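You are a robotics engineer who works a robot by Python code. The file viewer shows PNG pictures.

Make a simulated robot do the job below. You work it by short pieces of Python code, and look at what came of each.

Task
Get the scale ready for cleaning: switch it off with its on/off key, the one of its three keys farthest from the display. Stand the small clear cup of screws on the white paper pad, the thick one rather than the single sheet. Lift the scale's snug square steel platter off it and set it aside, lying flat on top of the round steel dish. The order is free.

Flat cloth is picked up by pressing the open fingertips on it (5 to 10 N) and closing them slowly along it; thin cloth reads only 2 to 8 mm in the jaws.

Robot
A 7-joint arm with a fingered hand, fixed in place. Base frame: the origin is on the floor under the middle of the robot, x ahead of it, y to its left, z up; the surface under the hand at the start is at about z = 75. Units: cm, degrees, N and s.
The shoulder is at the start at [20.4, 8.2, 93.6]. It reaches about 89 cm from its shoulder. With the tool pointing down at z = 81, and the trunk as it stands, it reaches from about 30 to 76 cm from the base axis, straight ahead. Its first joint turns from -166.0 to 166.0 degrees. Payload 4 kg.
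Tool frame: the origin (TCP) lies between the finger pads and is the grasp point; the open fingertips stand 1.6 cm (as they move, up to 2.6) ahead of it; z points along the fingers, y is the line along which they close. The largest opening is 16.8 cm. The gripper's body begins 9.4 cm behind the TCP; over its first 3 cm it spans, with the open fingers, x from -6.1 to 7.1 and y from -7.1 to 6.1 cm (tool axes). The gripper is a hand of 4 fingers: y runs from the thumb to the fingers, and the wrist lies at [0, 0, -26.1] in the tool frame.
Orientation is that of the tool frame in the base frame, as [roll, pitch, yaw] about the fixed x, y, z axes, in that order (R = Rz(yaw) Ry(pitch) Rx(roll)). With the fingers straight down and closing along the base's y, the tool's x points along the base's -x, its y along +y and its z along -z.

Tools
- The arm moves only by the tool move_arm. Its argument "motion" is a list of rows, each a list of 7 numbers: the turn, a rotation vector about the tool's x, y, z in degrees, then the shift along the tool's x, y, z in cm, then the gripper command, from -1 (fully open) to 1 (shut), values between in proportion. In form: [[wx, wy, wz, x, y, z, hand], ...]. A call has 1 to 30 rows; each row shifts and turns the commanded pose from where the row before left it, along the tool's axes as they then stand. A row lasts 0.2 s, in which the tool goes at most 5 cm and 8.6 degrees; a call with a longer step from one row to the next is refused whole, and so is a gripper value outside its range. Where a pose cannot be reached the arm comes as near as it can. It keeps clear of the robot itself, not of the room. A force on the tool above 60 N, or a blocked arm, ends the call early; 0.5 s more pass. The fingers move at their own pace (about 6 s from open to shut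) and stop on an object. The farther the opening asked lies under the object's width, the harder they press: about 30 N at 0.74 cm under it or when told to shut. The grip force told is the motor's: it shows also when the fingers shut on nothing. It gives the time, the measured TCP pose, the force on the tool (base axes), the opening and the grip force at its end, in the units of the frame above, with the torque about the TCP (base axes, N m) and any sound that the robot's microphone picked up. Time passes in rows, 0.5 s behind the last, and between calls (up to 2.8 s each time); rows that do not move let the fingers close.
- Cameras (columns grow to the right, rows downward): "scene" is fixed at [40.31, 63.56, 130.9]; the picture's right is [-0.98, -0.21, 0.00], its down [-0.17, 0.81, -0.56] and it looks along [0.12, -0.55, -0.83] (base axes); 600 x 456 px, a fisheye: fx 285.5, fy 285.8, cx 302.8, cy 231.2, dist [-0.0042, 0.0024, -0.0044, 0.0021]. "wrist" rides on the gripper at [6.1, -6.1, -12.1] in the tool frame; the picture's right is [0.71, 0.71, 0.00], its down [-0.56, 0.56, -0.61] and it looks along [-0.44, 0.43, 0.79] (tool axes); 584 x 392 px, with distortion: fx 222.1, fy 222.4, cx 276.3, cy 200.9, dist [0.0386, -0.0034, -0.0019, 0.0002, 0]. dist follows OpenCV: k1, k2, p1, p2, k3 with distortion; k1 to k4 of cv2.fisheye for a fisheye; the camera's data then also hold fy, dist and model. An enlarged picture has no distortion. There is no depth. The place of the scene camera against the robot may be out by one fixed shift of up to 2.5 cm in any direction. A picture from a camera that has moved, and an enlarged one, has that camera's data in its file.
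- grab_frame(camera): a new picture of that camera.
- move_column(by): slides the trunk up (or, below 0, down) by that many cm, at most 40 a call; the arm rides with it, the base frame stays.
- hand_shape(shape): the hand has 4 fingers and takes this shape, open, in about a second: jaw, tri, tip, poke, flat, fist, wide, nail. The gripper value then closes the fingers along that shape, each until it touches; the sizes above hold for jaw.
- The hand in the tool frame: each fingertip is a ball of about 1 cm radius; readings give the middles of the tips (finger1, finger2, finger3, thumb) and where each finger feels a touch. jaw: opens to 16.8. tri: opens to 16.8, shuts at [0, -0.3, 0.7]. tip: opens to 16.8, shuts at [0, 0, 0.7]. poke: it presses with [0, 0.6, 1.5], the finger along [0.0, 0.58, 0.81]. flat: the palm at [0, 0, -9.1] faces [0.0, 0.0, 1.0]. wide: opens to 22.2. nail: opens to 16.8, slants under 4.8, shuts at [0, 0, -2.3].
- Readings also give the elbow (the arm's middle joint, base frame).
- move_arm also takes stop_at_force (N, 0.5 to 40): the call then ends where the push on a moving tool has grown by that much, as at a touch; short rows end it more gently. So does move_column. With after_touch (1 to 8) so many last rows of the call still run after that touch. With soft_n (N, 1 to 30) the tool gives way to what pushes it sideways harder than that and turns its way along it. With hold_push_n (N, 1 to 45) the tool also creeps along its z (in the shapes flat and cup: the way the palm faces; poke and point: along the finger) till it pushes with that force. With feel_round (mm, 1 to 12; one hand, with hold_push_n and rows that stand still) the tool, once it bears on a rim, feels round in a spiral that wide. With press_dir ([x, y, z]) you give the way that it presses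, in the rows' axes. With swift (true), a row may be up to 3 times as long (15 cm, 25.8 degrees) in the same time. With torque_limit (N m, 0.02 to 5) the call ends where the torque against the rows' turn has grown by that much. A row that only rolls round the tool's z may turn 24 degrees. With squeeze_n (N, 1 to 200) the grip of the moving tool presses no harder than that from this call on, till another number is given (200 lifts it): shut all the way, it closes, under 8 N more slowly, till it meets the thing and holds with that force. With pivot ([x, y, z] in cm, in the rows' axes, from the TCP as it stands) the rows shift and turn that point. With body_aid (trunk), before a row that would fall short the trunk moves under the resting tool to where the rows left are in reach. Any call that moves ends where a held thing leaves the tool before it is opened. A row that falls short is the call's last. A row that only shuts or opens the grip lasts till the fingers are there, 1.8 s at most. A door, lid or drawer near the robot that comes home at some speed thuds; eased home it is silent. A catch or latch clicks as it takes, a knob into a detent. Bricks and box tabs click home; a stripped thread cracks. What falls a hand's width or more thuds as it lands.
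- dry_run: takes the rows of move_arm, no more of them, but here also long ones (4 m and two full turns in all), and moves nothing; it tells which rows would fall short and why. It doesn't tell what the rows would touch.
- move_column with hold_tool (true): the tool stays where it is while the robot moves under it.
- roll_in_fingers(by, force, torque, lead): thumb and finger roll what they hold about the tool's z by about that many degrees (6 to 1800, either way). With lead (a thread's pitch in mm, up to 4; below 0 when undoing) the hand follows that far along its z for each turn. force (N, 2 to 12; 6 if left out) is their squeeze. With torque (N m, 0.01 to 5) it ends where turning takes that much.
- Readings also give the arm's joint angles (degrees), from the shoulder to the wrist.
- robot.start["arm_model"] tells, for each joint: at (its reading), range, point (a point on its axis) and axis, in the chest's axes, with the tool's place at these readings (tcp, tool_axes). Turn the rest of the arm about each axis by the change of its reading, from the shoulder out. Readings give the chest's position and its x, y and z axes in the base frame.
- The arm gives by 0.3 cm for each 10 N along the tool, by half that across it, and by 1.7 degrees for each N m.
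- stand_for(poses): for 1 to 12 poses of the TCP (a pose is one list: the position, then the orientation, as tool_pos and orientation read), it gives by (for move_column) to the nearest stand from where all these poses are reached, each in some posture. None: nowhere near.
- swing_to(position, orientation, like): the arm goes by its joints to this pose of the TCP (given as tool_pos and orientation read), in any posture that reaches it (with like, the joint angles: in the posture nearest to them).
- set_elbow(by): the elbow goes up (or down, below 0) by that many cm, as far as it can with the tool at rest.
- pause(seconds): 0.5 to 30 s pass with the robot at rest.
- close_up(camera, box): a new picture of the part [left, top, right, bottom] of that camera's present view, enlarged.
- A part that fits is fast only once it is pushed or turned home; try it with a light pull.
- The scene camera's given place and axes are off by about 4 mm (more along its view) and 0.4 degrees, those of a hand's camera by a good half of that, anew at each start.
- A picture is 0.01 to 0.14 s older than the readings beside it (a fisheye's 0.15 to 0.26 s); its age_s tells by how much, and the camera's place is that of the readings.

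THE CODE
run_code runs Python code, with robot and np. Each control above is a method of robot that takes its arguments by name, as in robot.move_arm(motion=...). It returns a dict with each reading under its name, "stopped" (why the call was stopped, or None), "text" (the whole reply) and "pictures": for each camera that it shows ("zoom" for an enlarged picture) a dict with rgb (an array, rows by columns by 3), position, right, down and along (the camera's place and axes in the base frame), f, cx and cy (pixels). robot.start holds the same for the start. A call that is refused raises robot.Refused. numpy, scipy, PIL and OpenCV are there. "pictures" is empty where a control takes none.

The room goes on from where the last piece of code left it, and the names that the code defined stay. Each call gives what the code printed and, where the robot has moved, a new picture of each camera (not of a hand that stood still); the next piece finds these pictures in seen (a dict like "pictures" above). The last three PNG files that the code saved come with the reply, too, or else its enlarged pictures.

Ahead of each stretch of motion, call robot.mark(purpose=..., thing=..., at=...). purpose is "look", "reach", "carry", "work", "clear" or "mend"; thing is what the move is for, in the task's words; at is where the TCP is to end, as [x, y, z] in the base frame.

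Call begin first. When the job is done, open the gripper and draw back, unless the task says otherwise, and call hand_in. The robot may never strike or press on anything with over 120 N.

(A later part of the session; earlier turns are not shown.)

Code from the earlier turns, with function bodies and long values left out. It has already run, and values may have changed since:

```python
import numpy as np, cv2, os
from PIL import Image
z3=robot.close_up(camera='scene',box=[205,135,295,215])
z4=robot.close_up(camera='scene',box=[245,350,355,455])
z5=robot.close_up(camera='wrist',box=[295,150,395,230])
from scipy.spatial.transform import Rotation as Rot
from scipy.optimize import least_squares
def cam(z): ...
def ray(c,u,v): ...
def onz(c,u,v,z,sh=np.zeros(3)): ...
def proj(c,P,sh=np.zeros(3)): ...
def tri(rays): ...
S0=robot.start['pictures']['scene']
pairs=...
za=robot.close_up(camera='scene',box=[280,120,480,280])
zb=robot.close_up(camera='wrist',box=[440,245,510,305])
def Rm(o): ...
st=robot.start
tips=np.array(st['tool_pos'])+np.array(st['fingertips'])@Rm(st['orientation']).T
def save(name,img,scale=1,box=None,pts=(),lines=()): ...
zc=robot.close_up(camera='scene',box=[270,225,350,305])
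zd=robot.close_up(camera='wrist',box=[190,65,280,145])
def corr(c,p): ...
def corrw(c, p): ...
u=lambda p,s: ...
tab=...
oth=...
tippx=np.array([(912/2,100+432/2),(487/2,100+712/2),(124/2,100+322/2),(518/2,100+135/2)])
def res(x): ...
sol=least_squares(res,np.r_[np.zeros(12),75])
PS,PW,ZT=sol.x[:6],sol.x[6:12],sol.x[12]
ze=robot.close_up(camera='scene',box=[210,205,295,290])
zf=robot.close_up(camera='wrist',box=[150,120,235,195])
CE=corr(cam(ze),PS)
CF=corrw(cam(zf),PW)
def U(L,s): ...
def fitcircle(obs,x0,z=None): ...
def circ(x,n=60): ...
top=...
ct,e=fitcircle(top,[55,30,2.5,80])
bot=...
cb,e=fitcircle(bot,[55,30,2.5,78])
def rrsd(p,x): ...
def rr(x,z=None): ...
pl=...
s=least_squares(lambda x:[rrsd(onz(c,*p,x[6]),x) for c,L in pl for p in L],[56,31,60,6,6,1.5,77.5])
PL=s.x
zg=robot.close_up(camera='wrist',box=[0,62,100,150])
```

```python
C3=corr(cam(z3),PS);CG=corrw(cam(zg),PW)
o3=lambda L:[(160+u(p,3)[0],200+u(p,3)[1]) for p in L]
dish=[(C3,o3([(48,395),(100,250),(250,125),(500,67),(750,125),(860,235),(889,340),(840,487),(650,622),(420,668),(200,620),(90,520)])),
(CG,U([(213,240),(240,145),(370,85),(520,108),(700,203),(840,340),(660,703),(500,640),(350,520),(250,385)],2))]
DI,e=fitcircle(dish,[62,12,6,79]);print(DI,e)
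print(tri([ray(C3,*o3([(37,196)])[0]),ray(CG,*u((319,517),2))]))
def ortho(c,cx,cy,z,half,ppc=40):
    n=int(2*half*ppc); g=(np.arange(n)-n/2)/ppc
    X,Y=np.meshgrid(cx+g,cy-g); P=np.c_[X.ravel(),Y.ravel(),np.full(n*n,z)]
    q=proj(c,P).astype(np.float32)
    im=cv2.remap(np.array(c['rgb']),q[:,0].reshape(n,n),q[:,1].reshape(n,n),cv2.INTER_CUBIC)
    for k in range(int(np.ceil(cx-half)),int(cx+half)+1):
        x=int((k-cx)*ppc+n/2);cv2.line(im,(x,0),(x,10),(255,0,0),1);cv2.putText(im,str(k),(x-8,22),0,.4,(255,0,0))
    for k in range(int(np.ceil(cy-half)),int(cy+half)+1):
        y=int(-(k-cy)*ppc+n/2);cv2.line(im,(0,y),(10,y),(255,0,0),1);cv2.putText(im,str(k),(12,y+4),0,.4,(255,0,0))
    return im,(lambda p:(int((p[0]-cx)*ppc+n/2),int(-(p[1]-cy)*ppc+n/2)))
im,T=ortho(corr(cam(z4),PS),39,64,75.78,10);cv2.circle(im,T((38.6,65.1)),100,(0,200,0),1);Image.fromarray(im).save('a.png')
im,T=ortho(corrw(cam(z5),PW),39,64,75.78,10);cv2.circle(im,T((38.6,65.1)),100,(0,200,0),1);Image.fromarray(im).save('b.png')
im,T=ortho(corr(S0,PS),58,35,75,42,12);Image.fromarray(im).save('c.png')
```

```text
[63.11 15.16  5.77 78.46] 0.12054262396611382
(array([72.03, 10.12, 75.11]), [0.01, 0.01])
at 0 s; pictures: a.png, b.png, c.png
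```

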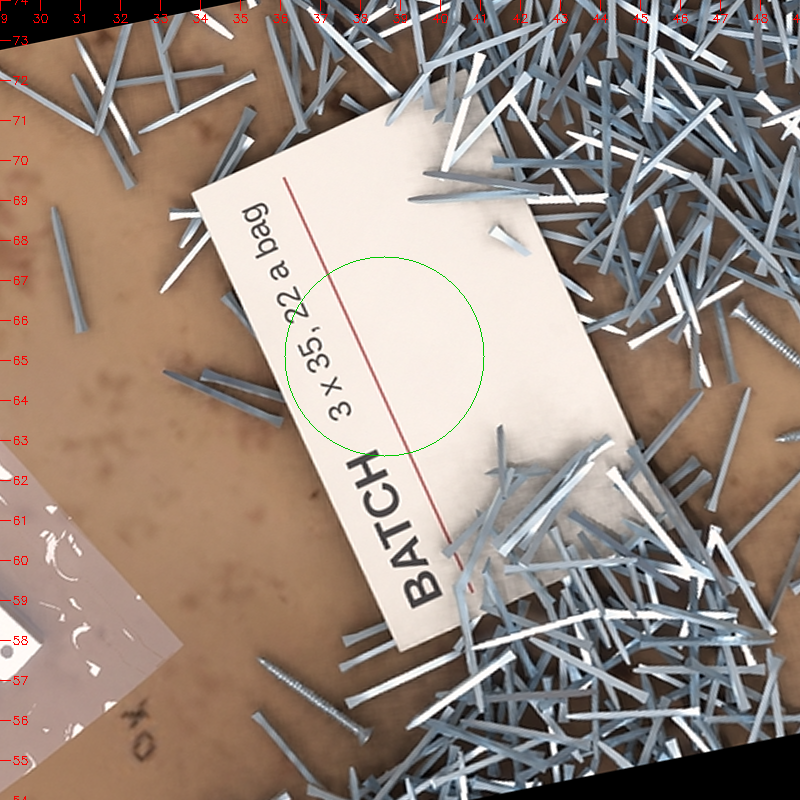

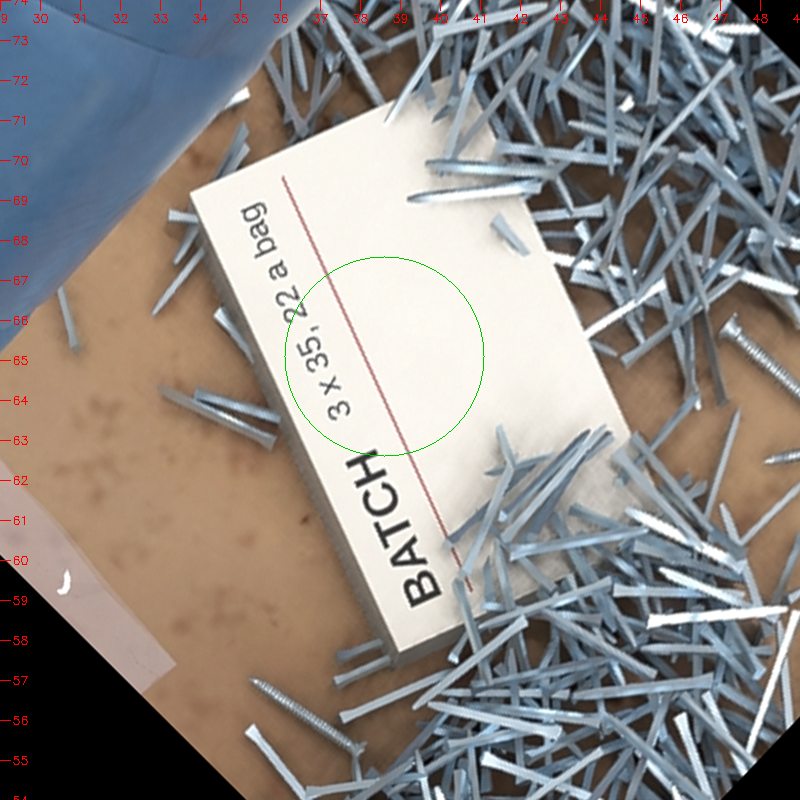

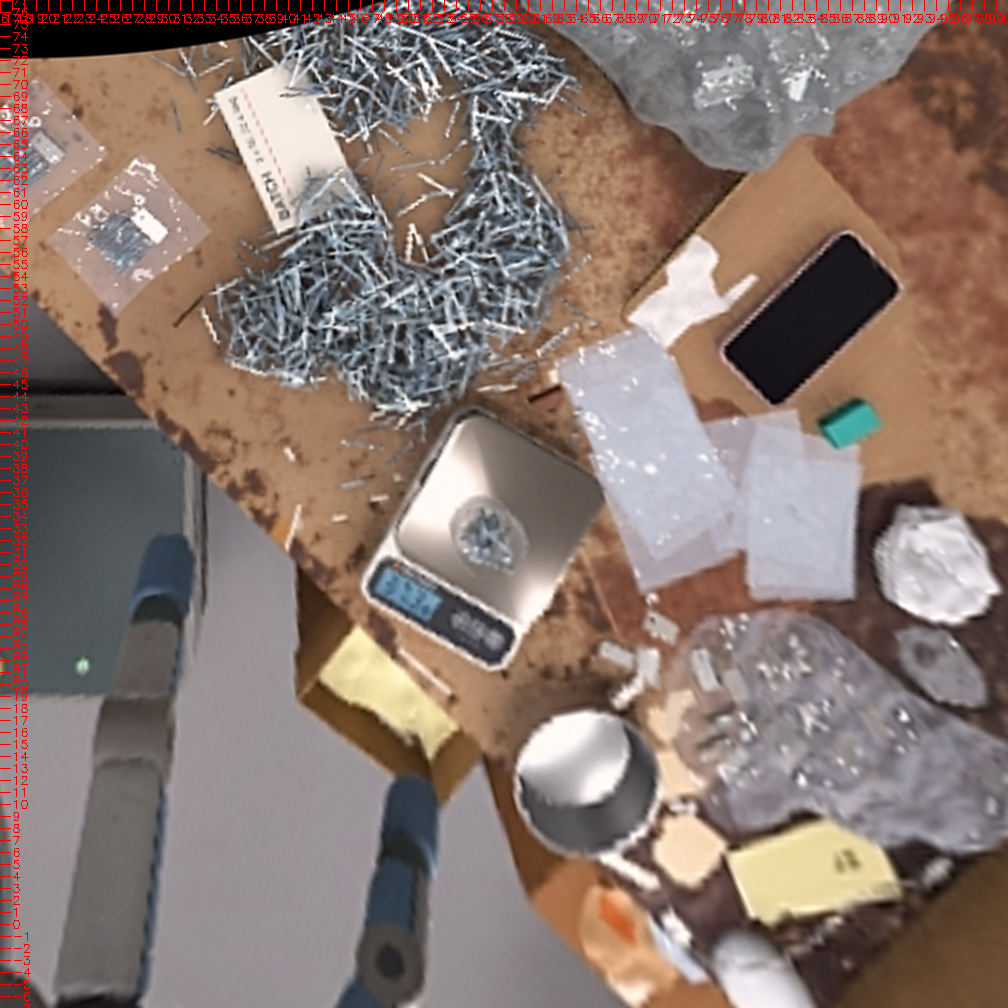

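```python
last=robot.start
def G(w): return float(np.clip(1-2*w/16.8,-1,1))
def down(yaw): return Rm([180,0,180+yaw])
def show(r):
    global last; last=r; print(r['text']); return r
def mkrows(pts,R1,g,n,p0=None,R0=None,blend=3.0,rspan=(0,1),ease=True):
    p0=np.array(last['tool_pos'] if p0 is None else p0,float); R0=Rm(last['orientation']) if R0 is None else R0
    if R1 is None: R1=R0
    W=[p0]+[np.array(p,float) for p in pts]; D=[W[0]]
    for a,b,c in zip(W[:-2],W[1:-1],W[2:]):
        la,lc=np.linalg.norm(b-a),np.linalg.norm(c-b)
        s=b+(a-b)/la*min(blend,la*.5); e=b+(c-b)/lc*min(blend,lc*.5)
        D+=[(1-t)**2*s+2*t*(1-t)*b+t*t*e for t in np.linspace(0,1,12)]
    D=np.array(D+[W[-1]]); L=np.r_[0,np.cumsum(np.linalg.norm(np.diff(D,axis=0),axis=1))]
    rv=Rot.from_matrix(R0.T@R1).as_rotvec(); rows=[];p,R=p0,R0
    for i in range(1,n+1):
        t=i/n; s=(3*t*t-2*t**3) if ease else t
        q=np.array([np.interp(s*L[-1],L,D[:,k]) for k in range(3)])
        tr=np.clip((t-rspan[0])/(rspan[1]-rspan[0]),0,1); sr=3*tr*tr-2*tr**3
        Rn=R0@Rot.from_rotvec(rv*sr).as_matrix()
        gi=g(t) if callable(g) else g
        rows.append([float(v) for v in np.r_[np.degrees(Rot.from_matrix(R.T@Rn).as_rotvec()),R.T@(q-p),gi]])
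        p,R=q,Rn
    return rows
def still(g,n=1): return [[0,0,0,0,0,0,g]]*n
print(robot.stand_for(poses=[[55,34.7,80,180,0,180],[39.3,65.8,78,180,0,192],[56.3,25.3,78.5,180,0,220],[56.6,35.3,78,180,0,240.5],[63.1,15.2,79.5,180,0,240.5]])['text'])
tgt=[55.03,34.72,86.0]
rows=mkrows([[53.5,35.0,91],tgt],down(0),G(8.0),15,blend=6)
print(robot.dry_run(motion=rows)['text'])
robot.mark(purpose='reach',thing='small clear cup of screws',at=tgt)
show(robot.move_arm(motion=rows));
```

```text
by: None
every row is in reach
fingertips at the last pose, as now bent (base frame): [[45.8, 34.7, 85.4], [55.0, 44.0, 85.3], [64.4, 34.7, 85.4], [55.1, 25.4, 85.4]]
clock: 3.5
tool_pos: [55.12, 34.72, 86.13]
orientation: [179.9, 0.0, 179.9]
ft_force: [0.8, 0.7, -1.0]
wrist_torque: [-0.02, 0.0, 0.01]
gripper_width: 7.94
finger_force: 0.1
shape: jaw
fingertips: [[4.98, -0.01, 0.68], [0.07, 5.0, 0.67], [-5.04, 0.0, 0.71], [-0.07, -4.88, 0.68]]
joint angles: [-16.2, -26.1, 33.5, 82.4, 0.1, 64.1, -47.8]
elbow: [34.98, 16.4, 121.46]
joints allow a turn about the tool's z of: [230.0, -130.0]
trunk travel left (down, up): [-49.9, 9.1]
chest position: [0.02, 0.0, 101.56]
chest axes: [[1.0, 0.0, 0.0], [0.0, 1.0, -0.0001], [0.0, 0.0001, 1.0]]
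at 4 s; pictures: scene, wrist
```

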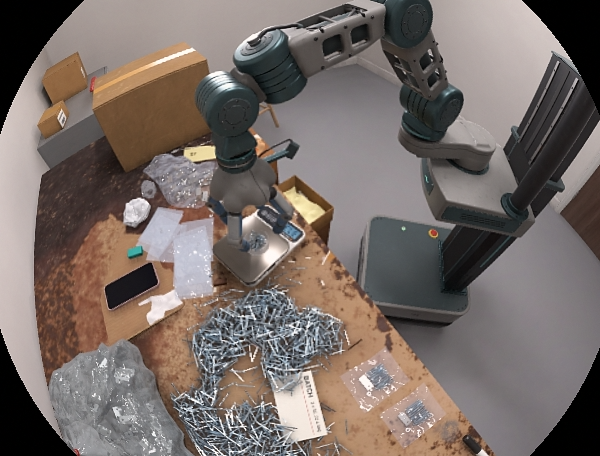

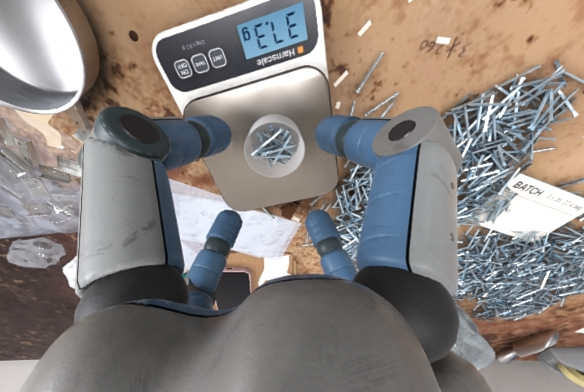

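```python
W1=seen['wrist'];S1=seen['scene'];st1=last
print({a:b for a,b in W1.items() if a!='rgb'})
y1=robot.close_up(camera='wrist',box=[145,15,265,115])
y2=robot.close_up(camera='wrist',box=[260,0,400,120])
y3=robot.close_up(camera='wrist',box=[200,100,350,215])
Y1,Y2,Y3=[corrw(cam(y),PW) for y in(y1,y2,y3)]
keys=np.array([[56.26,25.32,76.95],[54.96,26.11,76.95],[53.63,26.86,76.95]])
marks=np.array([[44.03,33.97,74.96],[47.4,35.6,74.95],[48.91,37.3,74.97],[48.63,31.12,76.73],[46.72,29.16,76.79],[47.74,31.06,76.92]])
for n,Y in zip('abc',(Y1,Y2,Y3)):
    save(n+'.png',Y['rgb'],2,pts=proj(Y,np.r_[keys,marks]),lines=[proj(Y,circ(ct)),proj(Y,circ(cb)),proj(Y,rr(PL))])
for p in [[55,34.7,80,180,0,180],[39.3,65.8,78,180,0,192],[56.3,25.3,78.5,180,0,220],[56.6,35.3,78,180,0,240.5],[63.1,15.2,79.5,180,0,240.5]]:
    print(p,robot.stand_for(poses=[p])['text'])
```

```text
{'position': array([48.97, 28.78, 98.23]), 'right': array([-0.71,  0.71, -0.  ]), 'down': array([0.56, 0.56, 0.61]), 'along': array([ 0.44,  0.43, -0.79]), 'f': 222.1, 'cx': 276.3, 'cy': 200.9, 'fy': 222.4, 'dist': array([ 0.04, -0.  , -0.  ,  0.  ,  0.  ]), 'model': 'radial', 'age_s': 0.046}
[55, 34.7, 80, 180, 0, 180] by: 0.0
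[39.3, 65.8, 78, 180, 0, 192] by: None
[56.3, 25.3, 78.5, 180, 0, 220] by: 0.0
[56.6, 35.3, 78, 180, 0, 240.5] by: 0.0
[63.1, 15.2, 79.5, 180, 0, 240.5] by: 0.0
at 4 s; pictures: scene, wrist, a.png, b.png, c.png
```

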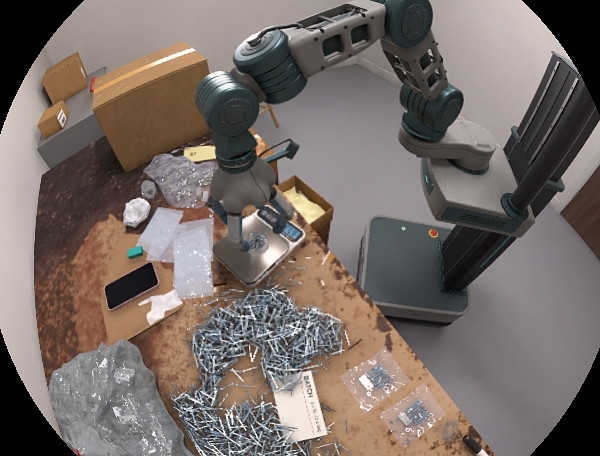

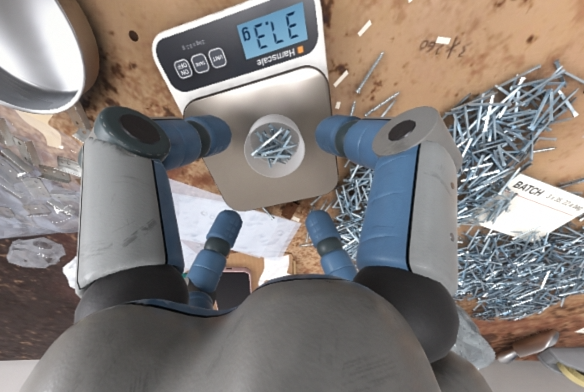

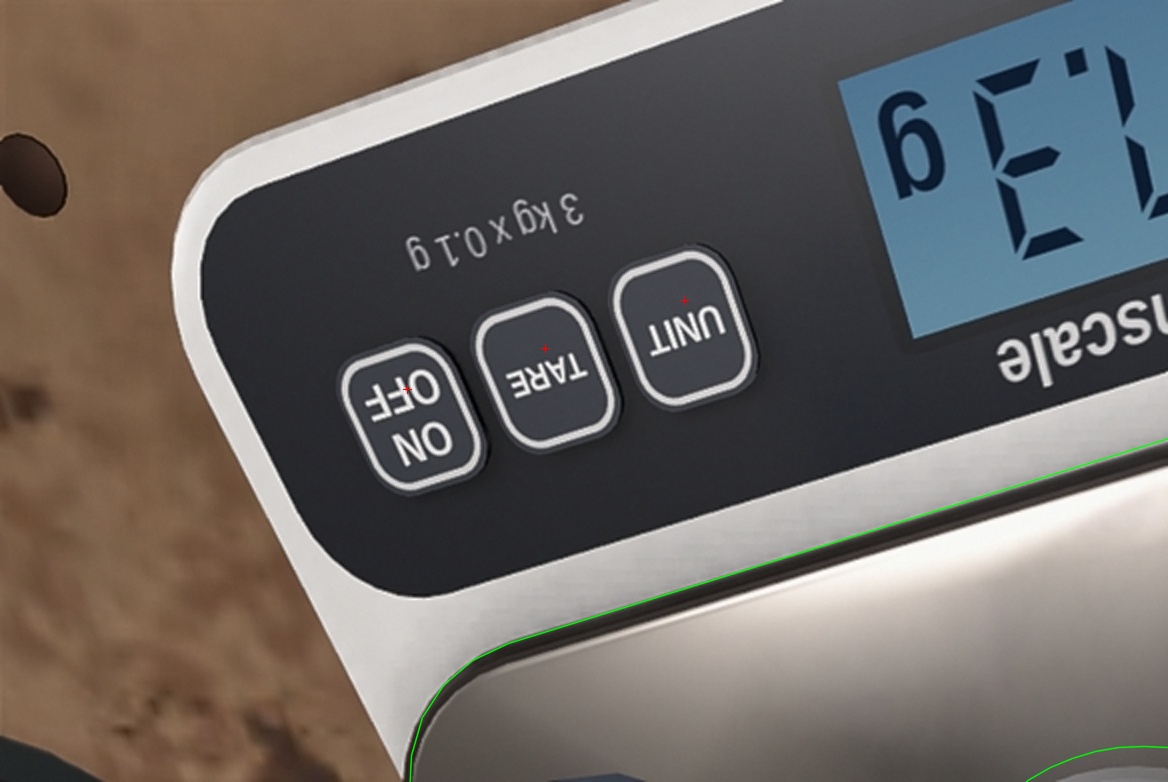

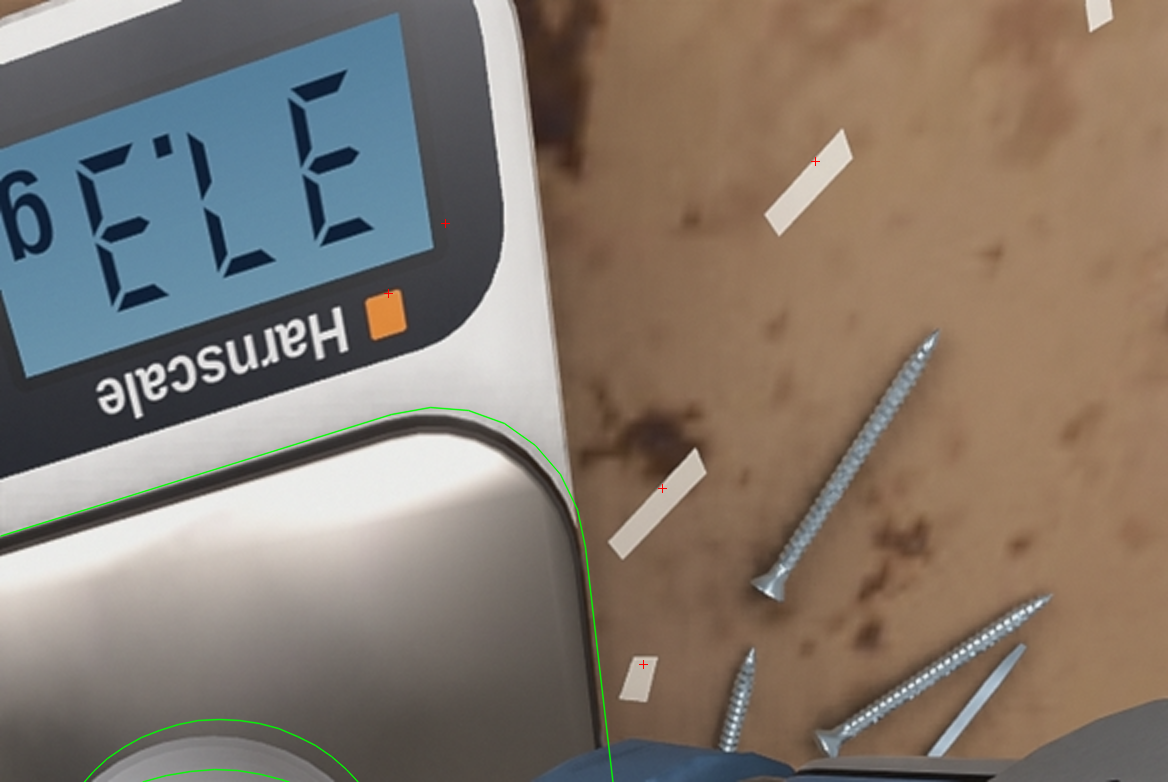

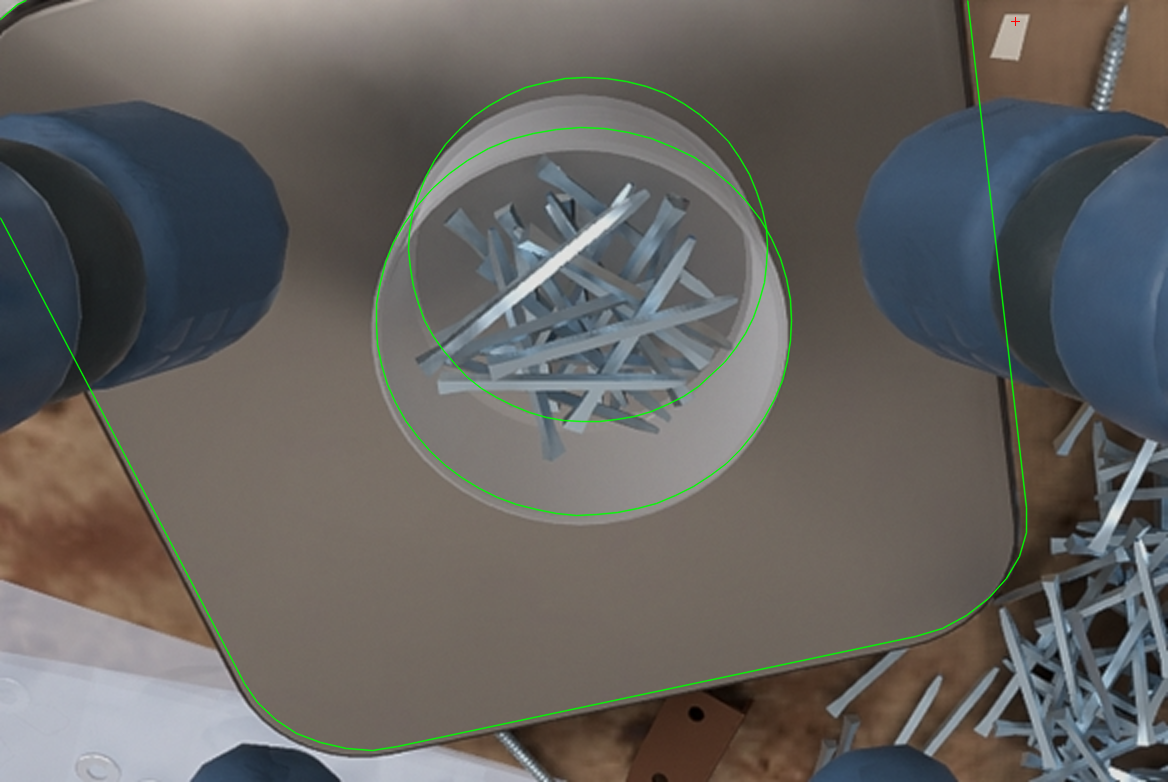

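```python
# observations: name -> list of (kind, view id, cam, px)
OB={}
def add(n,kind,vid,c,p): OB.setdefault(n,[]).append((kind,vid,c,p))
names=['s1','s2','s3','s4','s5','s6','orange','padA','padB','redend','d1','d2']
for n,(c1,p1,c2,p2) in zip(names,tab+oth): add(n,'s',-1,c1,p1);add(n,'w',0,c2,p2)
for n,p in {'s1':(809,182),'s2':(657.5,503),'s3':(638.5,679),'orange':(386,314),'d1':(399,12),'d2':(433,248)}.items(): add(n,'w',1,cam(y2),u(p,2))
for n,p,q in [('on',(411,417),(791,125)),('tare',(546,373),(851,172)),('unit',(683,328),(914,218)),('d3',(838,81),(1061,238)),('d4',(913,338),(978,316))]:
    add(n,'w',1,cam(y1),u(p,2));add(n,'s',-1,cam(ze),u(q,2))
add('swasher','s',-1,cam(z3),o3([(37,196)])[0]);add('swasher','w',0,cam(zg),u((319,517),2))
add('shole','s',-1,cam(z3),(411,498.5));add('shole','w',1,cam(y1),u((31,175),2))
add('br','s',-1,cam(ze),u((218,1047),2));add('br','w',0,cam(zf),u((764,731),2));add('br','w',1,cam(y3),u((696,714),2))
def BA(nv):
    def cc(x,kind,vid,c):
        if kind=='s': return corr(c,x[:6])
        return corr(corrw(c,x[6:12]),x[13+6*vid:19+6*vid])
    def res(x,out=None):
        r=list(((proj(corr(cam(za),x[:6]),tips)-tippx)/3).ravel())
        for n,L in OB.items():
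            cs=[(cc(x,k,v,c),p) for k,v,c,p in L]
            P,e=tri([ray(c,*p) for c,p in cs])
            if out is not None: out[n]=(P,e)
            for c,p in cs: r+=list(proj(c,P)[0]-p)
            if n in('s1','s2','s3','s4','s5','s6','shole'): r.append((P[2]-x[12])/.04)
        r+=list(x[:3]/1.5)+list(x[3:6]/.35)+list(x[6:9]/.2)+list(x[9:12]/.22)+[(x[12]-75)/.3]
        for v in range(nv): r+=list(x[13+6*v:16+6*v]/.04)+list(x[16+6*v:19+6*v]/.06)
        return np.array(r)
    s=least_squares(res,np.r_[PS,PW,75,np.zeros(6*nv)]);out={};res(s.x,out)
    return s,out
s,PT=BA(2);print(s.x,s.cost)
for n in PT: print(n,PT[n])
PS,PW,ZT=s.x[:6],s.x[6:12],s.x[12]
def lean(az,t,yaw): # fingers point outward toward azimuth az by t degrees
    ax=np.array([np.sin(np.radians(az)),-np.cos(np.radians(az)),0])
    return Rot.from_rotvec(ax*np.radians(t)).as_matrix()@down(yaw)
def eul(R): return [float(v) for v in Rot.from_matrix(R).as_euler('xyz',degrees=True)]
for t in (4,6,8,10,12):
    R=lean(63,t,18)
    print(t,R[:,2],robot.stand_for(poses=[[39.2,65.7,78.2]+eul(R),[39.2,65.7,84]+eul(R)])['text'], robot.dry_run(motion=mkrows([[39.2,65.7,85],[39.2,65.7,78]],R,0,20))['text'])
```

```text
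[-1.12  0.38 -0.95 -0.08 -0.07 -0.41  0.01 -0.07 -0.06 -0.19  0.2  -0.15 74.91  0.02  0.01  0.01  0.02 -0.03  0.04 -0.02 -0.02 -0.01 -0.01  0.02 -0.02] 11.836692757170884
s1 (array([44.1 , 34.06, 74.91]), [0.0, 0.01, 0.0])
s2 (array([47.47, 35.7 , 74.9 ]), [0.01, 0.01, 0.01])
s3 (array([48.99, 37.41, 74.92]), [0.01, 0.01, 0.01])
s4 (array([40.  , 39.42, 74.91]), [0.01, 0.01])
s5 (array([40.88, 35.17, 74.96]), [0.01, 0.01])
s6 (array([39.79, 31.43, 74.86]), [0.01, 0.01])
orange (array([48.72, 31.21, 76.68]), [0.01, 0.01, 0.01])
padA (array([38.97, 57.9 , 75.79]), [0.01, 0.01])
padB (array([33.73, 69.35, 75.78]), [0.03, 0.03])
redend (array([36.01, 69.73, 75.88]), [0.01, 0.01])
d1 (array([46.82, 29.24, 76.73]), [0.01, 0.01, 0.01])
d2 (array([47.87, 31.11, 76.79]), [0.03, 0.02, 0.03])
on (array([56.41, 25.42, 76.89]), [0.01, 0.01])
tare (array([55.1 , 26.17, 76.84]), [0.0, 0.0])
unit (array([53.78, 26.93, 76.86]), [0.01, 0.01])
d3 (array([51.17, 26.77, 76.78]), [0.02, 0.02])
d4 (array([52.22, 28.62, 76.71]), [0.01, 0.01])
swasher (array([72.3 , 10.17, 74.99]), [0.0, 0.0])
shole (array([57.96, 21.12, 74.93]), [0.02, 0.02])
br (array([60.65, 43.39, 75.24]), [0.0, 0.0, 0.0])
4 [ 0.03  0.06 -1.  ] by: None would fall short: row 15 (row 15: the arm can't take that pose from this posture; short by 0.4 cm and 0.0 degrees; another posture of the arm reaches the last pose; with body_aid the robot looks for a place from which the rows are in reach)
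fingertips at the last pose, as now bent (base frame): [[34.3, 64.0, 76.9], [37.5, 70.3, 77.3], [43.8, 67.2, 77.4], [40.6, 60.9, 76.9]]
6 [ 0.05  0.09 -0.99] by: None every row is in reach
fingertips at the last pose, as now bent (base frame): [[34.3, 64.1, 76.8], [37.5, 70.4, 77.5], [43.8, 67.2, 77.5], [40.6, 61.0, 76.8]]
8 [ 0.06  0.12 -0.99] by: None every row is in reach
fingertips at the last pose, as now bent (base frame): [[34.3, 64.1, 76.6], [37.5, 70.4, 77.6], [43.8, 67.2, 77.6], [40.6, 61.0, 76.7]]
10 [ 0.08  0.15 -0.98] by: None every row is in reach
fingertips at the last pose, as now bent (base frame): [[34.4, 64.1, 76.5], [37.5, 70.4, 77.7], [43.8, 67.2, 77.7], [40.6, 61.0, 76.5]]
12 [ 0.09  0.19 -0.98] by: 0.0 every row is in reach
fingertips at the last pose, as now bent (base frame): [[34.4, 64.2, 76.4], [37.5, 70.4, 77.8], [43.8, 67.2, 77.8], [40.7, 61.1, 76.4]]
at 4 s; pictures: scene, wrist
```

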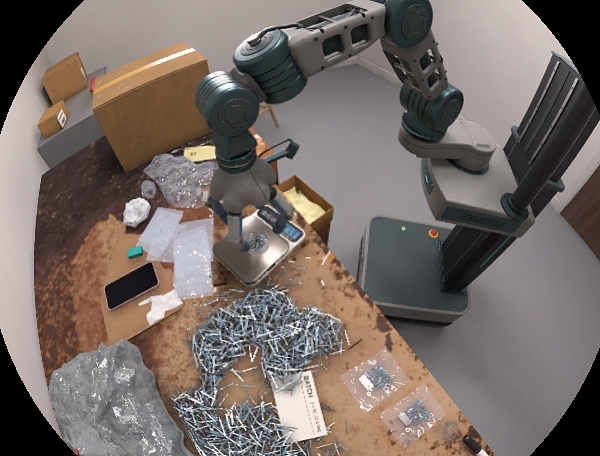

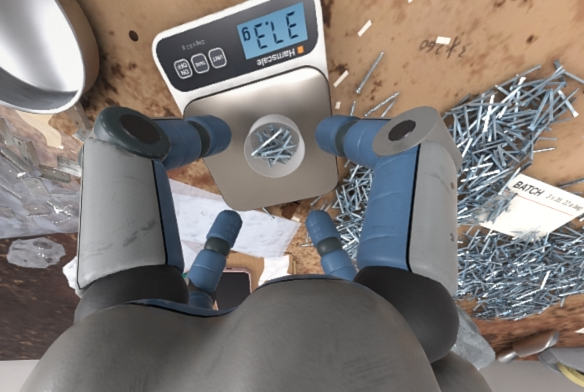

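```python
def cS(c): return corr(c,PS)
XB=s.x.copy()
def cW(c,vid=None):
    c=corrw(c,PW); return c if vid is None else corr(c,XB[13+6*vid:19+6*vid])
CE,CF,Y1,Y2,Y3=cS(cam(ze)),cW(cam(zf),0),cW(cam(y1),1),cW(cam(y2),1),cW(cam(y3),1)
top=[(CE,top[0][1]),(CF,top[1][1]),(Y3,U([(372,325),(580,525),(790,330),(430,465),(730,466)],2))]
bot=[(CE,bot[0][1]),(CF,bot[1][1]),(Y3,U([(583,95),(480,127),(690,127)],2))]
ct,e=fitcircle(top,ct);print(ct,e);cb,e=fitcircle(bot,cb);print(cb,e)
pl=[(CE,pl[0][1]),(CF,pl[1][1]),(Y3,U([(100,415),(235,680),(350,753),(600,705),(900,643),(1000,590),(1008,450),(962,50)],2)),(Y2,U([(20,549),(300,460),(430,430),(530,470),(585,620)],2)),(Y1,U([(1150,468),(800,572),(500,660)],2))]
sp=least_squares(lambda x:[rrsd(onz(c,*p,x[6]),x) for c,L in pl for p in L],PL);PL=sp.x;print('platter',PL,sp.fun)
dish=[(cS(cam(z3)),dish[0][1]),(cW(cam(zg),0),dish[1][1])];DI,e=fitcircle(dish,DI);print(DI,e)
def loc(P):
    c,s_=np.cos(np.radians(PL[2])),np.sin(np.radians(PL[2]));d=P[:2]-PL[:2]
    return np.array([c*d[0]+s_*d[1],-s_*d[0]+c*d[1],P[2]])
for z in (76.7,76.3,75.5):
    print(z,'body left',[loc(onz(Y2,*u(p,2),z)) for p in [(530,100),(560,380)]],'body right',[loc(onz(Y1,*u(p,2),z)) for p in [(200,385),(390,755)]])
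y4=robot.close_up(camera='scene',box=[235,245,295,292])
y5=robot.close_up(camera='wrist',box=[0,0,130,125])
save('a.png',cam(ze)['rgb'],4,[220,330,520,600])
save('b.png',cam(zf)['rgb'],4,[270,0,500,340])
save('c.png',cam(y5)['rgb'],2,lines=[proj(cW(cam(y5),1),circ(DI))])
```

```text
[55.19 34.82  2.66 80.  ] 0.10071959224495108
[55.11 34.82  2.49 77.71] 0.0921118560216807
platter [56.72 35.42 60.47  6.51  6.64  2.03 77.47] [-0.06  0.01  0.03  0.02  0.03  0.08  0.01  0.01  0.04  0.04  0.05  0.02 -0.04  0.03  0.04  0.01 -0.05 -0.03 -0.04 -0.02 -0.03 -0.02 -0.02 -0.03  0.05 -0.01
  0.03  0.05 -0.01 -0.02 -0.02  0.05 -0.04 -0.08 -0.05  0.05 -0.04 -0.02 -0.01  0.02 -0.02 -0.03  0.01 -0.02  0.01  0.05]
[63.32 15.2   5.8  78.35] 0.10977317294094302
76.7 body left [array([-9.14,  6.83, 76.7 ]), array([-6.4,  6.8, 76.7])] body right [array([-9.68, -6.7 , 76.7 ]), array([-5.84, -6.71, 76.7 ])]
76.3 body left [array([-9.13,  6.89, 76.3 ]), array([-6.34,  6.86, 76.3 ])] body right [array([-9.68, -6.89, 76.3 ]), array([-5.77, -6.9 , 76.3 ])]
75.5 body left [array([-9.11,  7.01, 75.5 ]), array([-6.22,  6.99, 75.5 ])] body right [array([-9.68, -7.27, 75.5 ]), array([-5.62, -7.28, 75.5 ])]
at 4 s; pictures: a.png, b.png, c.png
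```

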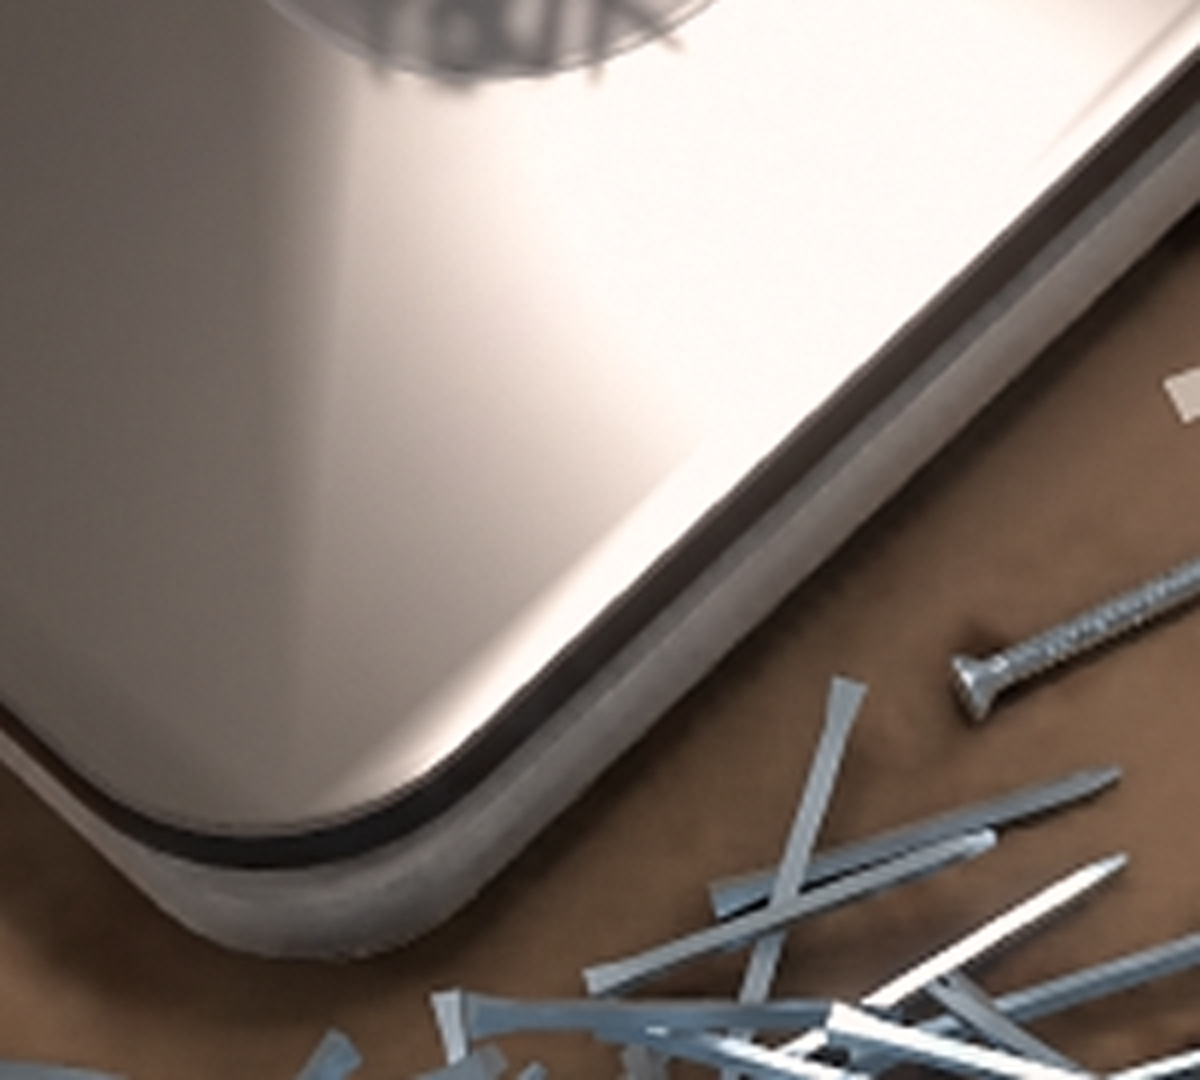

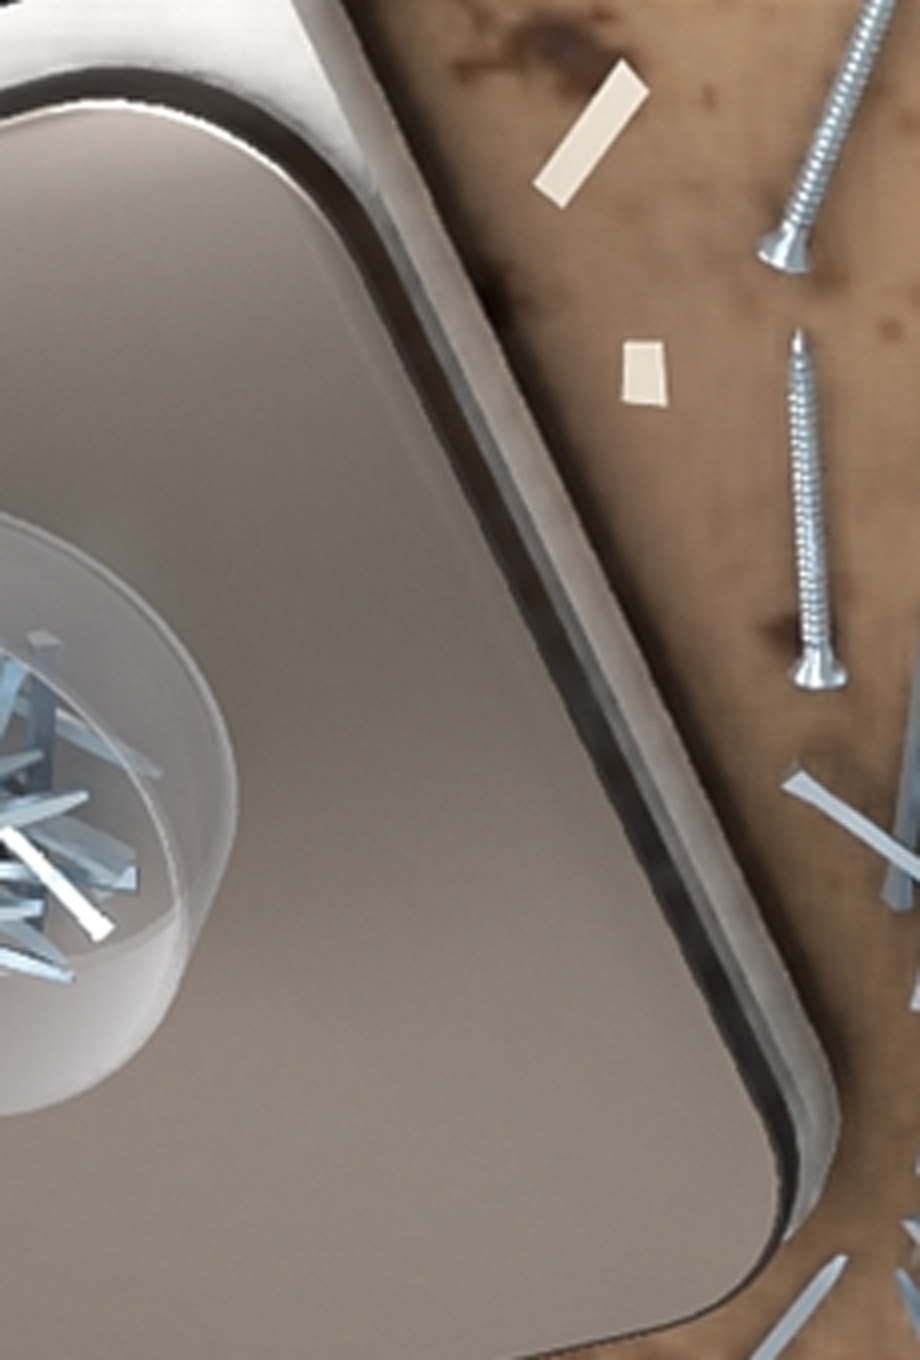

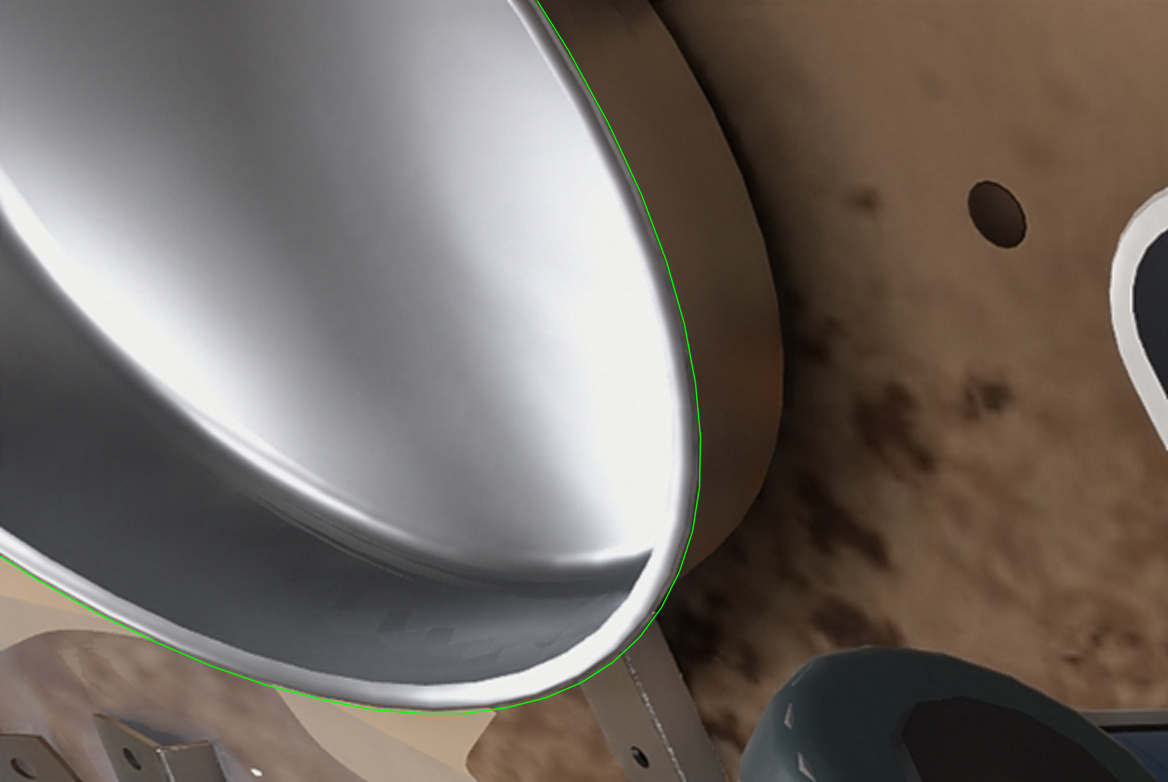

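```python
Rg=lean(45,8,0)
pg=np.array([55.15,34.82,79.28])-0.7*Rg[:,2]
robot.mark(purpose='reach',thing='small clear cup of screws',at=[float(v) for v in pg])
r=show(robot.move_arm(motion=mkrows([pg],Rg,G(7.0),9),stop_at_force=5))
if not r['stopped']:
    show(robot.move_arm(motion=still(1,3),squeeze_n=5))
y=robot.close_up(camera='wrist',box=[190,100,360,260])
y_=robot.close_up(camera='scene',box=[210,195,300,285])
```

```text
clock: 6.7
tool_pos: [54.95, 34.78, 79.92]
orientation: [174.6, 5.3, 179.7]
ft_force: [1.1, 0.1, -0.3]
wrist_torque: [-0.01, 0.0, 0.02]
gripper_width: 7.0
finger_force: 0.1
shape: jaw
fingertips: [[4.35, 0.0, 0.57], [0.0, 4.36, 0.64], [-4.32, 0.11, 0.57], [-0.01, -4.46, 0.67]]
joint angles: [-12.4, -30.9, 33.4, 96.8, -0.4, 42.1, -46.4]
elbow: [34.79, 15.41, 121.48]
joints allow a turn about the tool's z of: [230.0, -130.0]
trunk travel left (down, up): [-49.9, 9.1]
chest position: [0.03, 0.02, 101.56]
chest axes: [[1.0, 0.0, -0.0001], [0.0, 1.0, -0.0003], [0.0001, 0.0003, 1.0]]
clock: 8.7
tool_pos: [54.95, 34.79, 79.93]
orientation: [174.6, 5.3, 179.7]
ft_force: [-0.3, -0.5, -0.1]
mean force: [0.02, 0.01, -0.04]
wrist_torque: [-0.02, -0.01, -0.01]
gripper_width: 4.82
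finger_force: 4.9
shape: jaw
fingertips: [[3.26, -0.01, 0.65], [0.0, 3.63, 0.72], [-3.56, 0.01, 0.76], [0.01, -3.13, 0.64]]
touch: [[2.55, 0.03, 0.59], [0.1, 2.78, 0.48], [-2.71, -0.16, 0.54], [-0.15, -2.53, 0.69]]
joint angles: [-12.4, -30.8, 33.4, 96.7, -0.4, 42.2, -46.4]
elbow: [34.79, 15.41, 121.48]
joints allow a turn about the tool's z of: [230.0, -130.0]
trunk travel left (down, up): [-49.9, 9.1]
chest position: [0.03, 0.01, 101.56]
chest axes: [[1.0, 0.0, -0.0001], [0.0, 1.0, -0.0002], [0.0001, 0.0002, 1.0]]
at 9 s; pictures: scene, wrist, 046_zoom.png, 047_zoom.png
```

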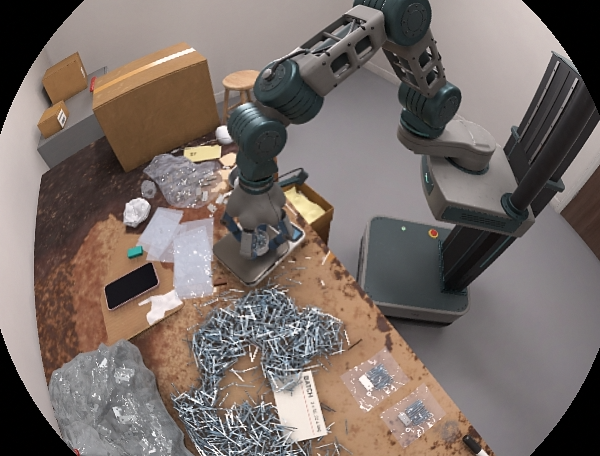

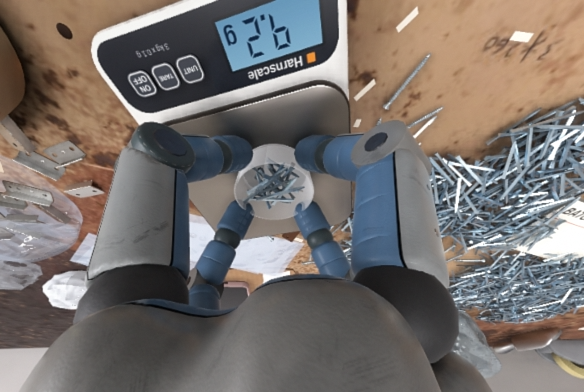

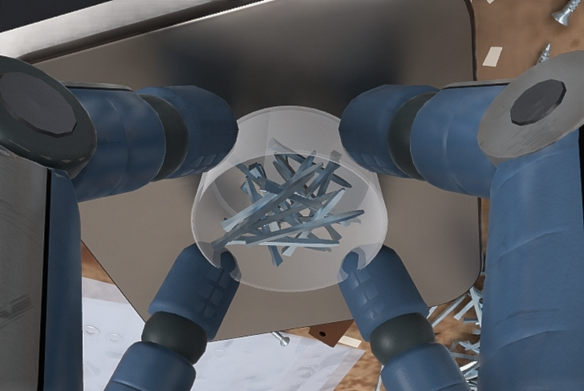

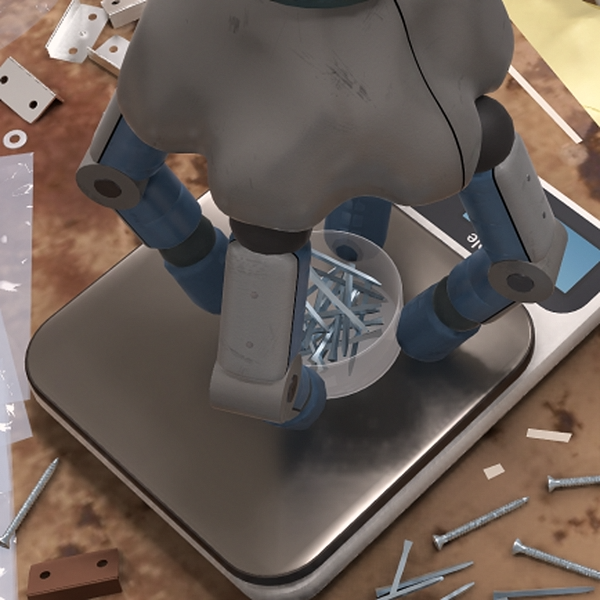

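```python
k2=robot.close_up(camera='wrist',box=[50,10,260,130]);k2b=robot.close_up(camera='wrist',box=[280,0,440,120]);st2=last
Rc=Rm(last['orientation']);pc=np.array(last['tool_pos'])
Rz=lambda a:Rot.from_euler('z',a,degrees=True).as_matrix()
Rp=Rz(16)@Rc
off=Rz(16)@(np.array([55.17,34.92,77.6])-pc)
pp=np.array([39.1,65.8,75.8])-off;print(pp)
rows=mkrows([pc+[0,0,7],pp+[0,0,8],pp+[0,0,1.8]],Rp,1,22,blend=4,rspan=(.15,.85))
print(robot.dry_run(motion=rows)['text'])
robot.mark(purpose='carry',thing='small clear cup of screws',at=[float(v) for v in pp])
show(robot.move_arm(motion=rows))
y=robot.close_up(camera='wrist',box=[170,50,390,260]);Y=cW(cam(y))
save('a.png',Y['rgb'],2,lines=[proj(Y,circ([39.1,65.8,2.5,75.8]))],pts=proj(Y,np.array([PT[k][0] for k in('padA','padB','redend')])))
```

```text
[38.92 65.61 78.13]
every row is in reach
fingertips at the last pose, as now bent (base frame): [[35.8, 64.6, 78.9], [37.9, 69.0, 79.5], [42.3, 66.5, 79.5], [39.8, 62.5, 78.8]]
clock: 13.6
tool_pos: [38.75, 65.44, 79.81]
orientation: [174.7, 6.0, -164.1]
ft_force: [0.0, 0.4, -0.1]
wrist_torque: [0.0, 0.0, 0.01]
gripper_width: 4.76
finger_force: 4.6
shape: jaw
fingertips: [[3.26, -0.01, 0.65], [0.0, 3.59, 0.56], [-3.56, 0.01, 0.76], [0.01, -3.13, 0.64]]
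touch: [[2.58, 0.07, 0.76], [0.12, 2.79, 0.4], [-2.76, -0.1, 0.48], [-0.1, -2.49, 0.67]]
joint angles: [-49.8, -18.5, 63.6, 42.2, 3.3, 66.2, -41.0]
elbow: [26.07, 36.24, 109.81]
joints allow a turn about the tool's z of: [220.0, -130.0]
trunk travel left (down, up): [-49.9, 9.1]
chest position: [0.02, 0.02, 101.56]
chest axes: [[1.0, 0.0, 0.0], [0.0, 1.0, -0.0003], [0.0, 0.0003, 1.0]]
at 14 s; pictures: scene, wrist, a.png
```

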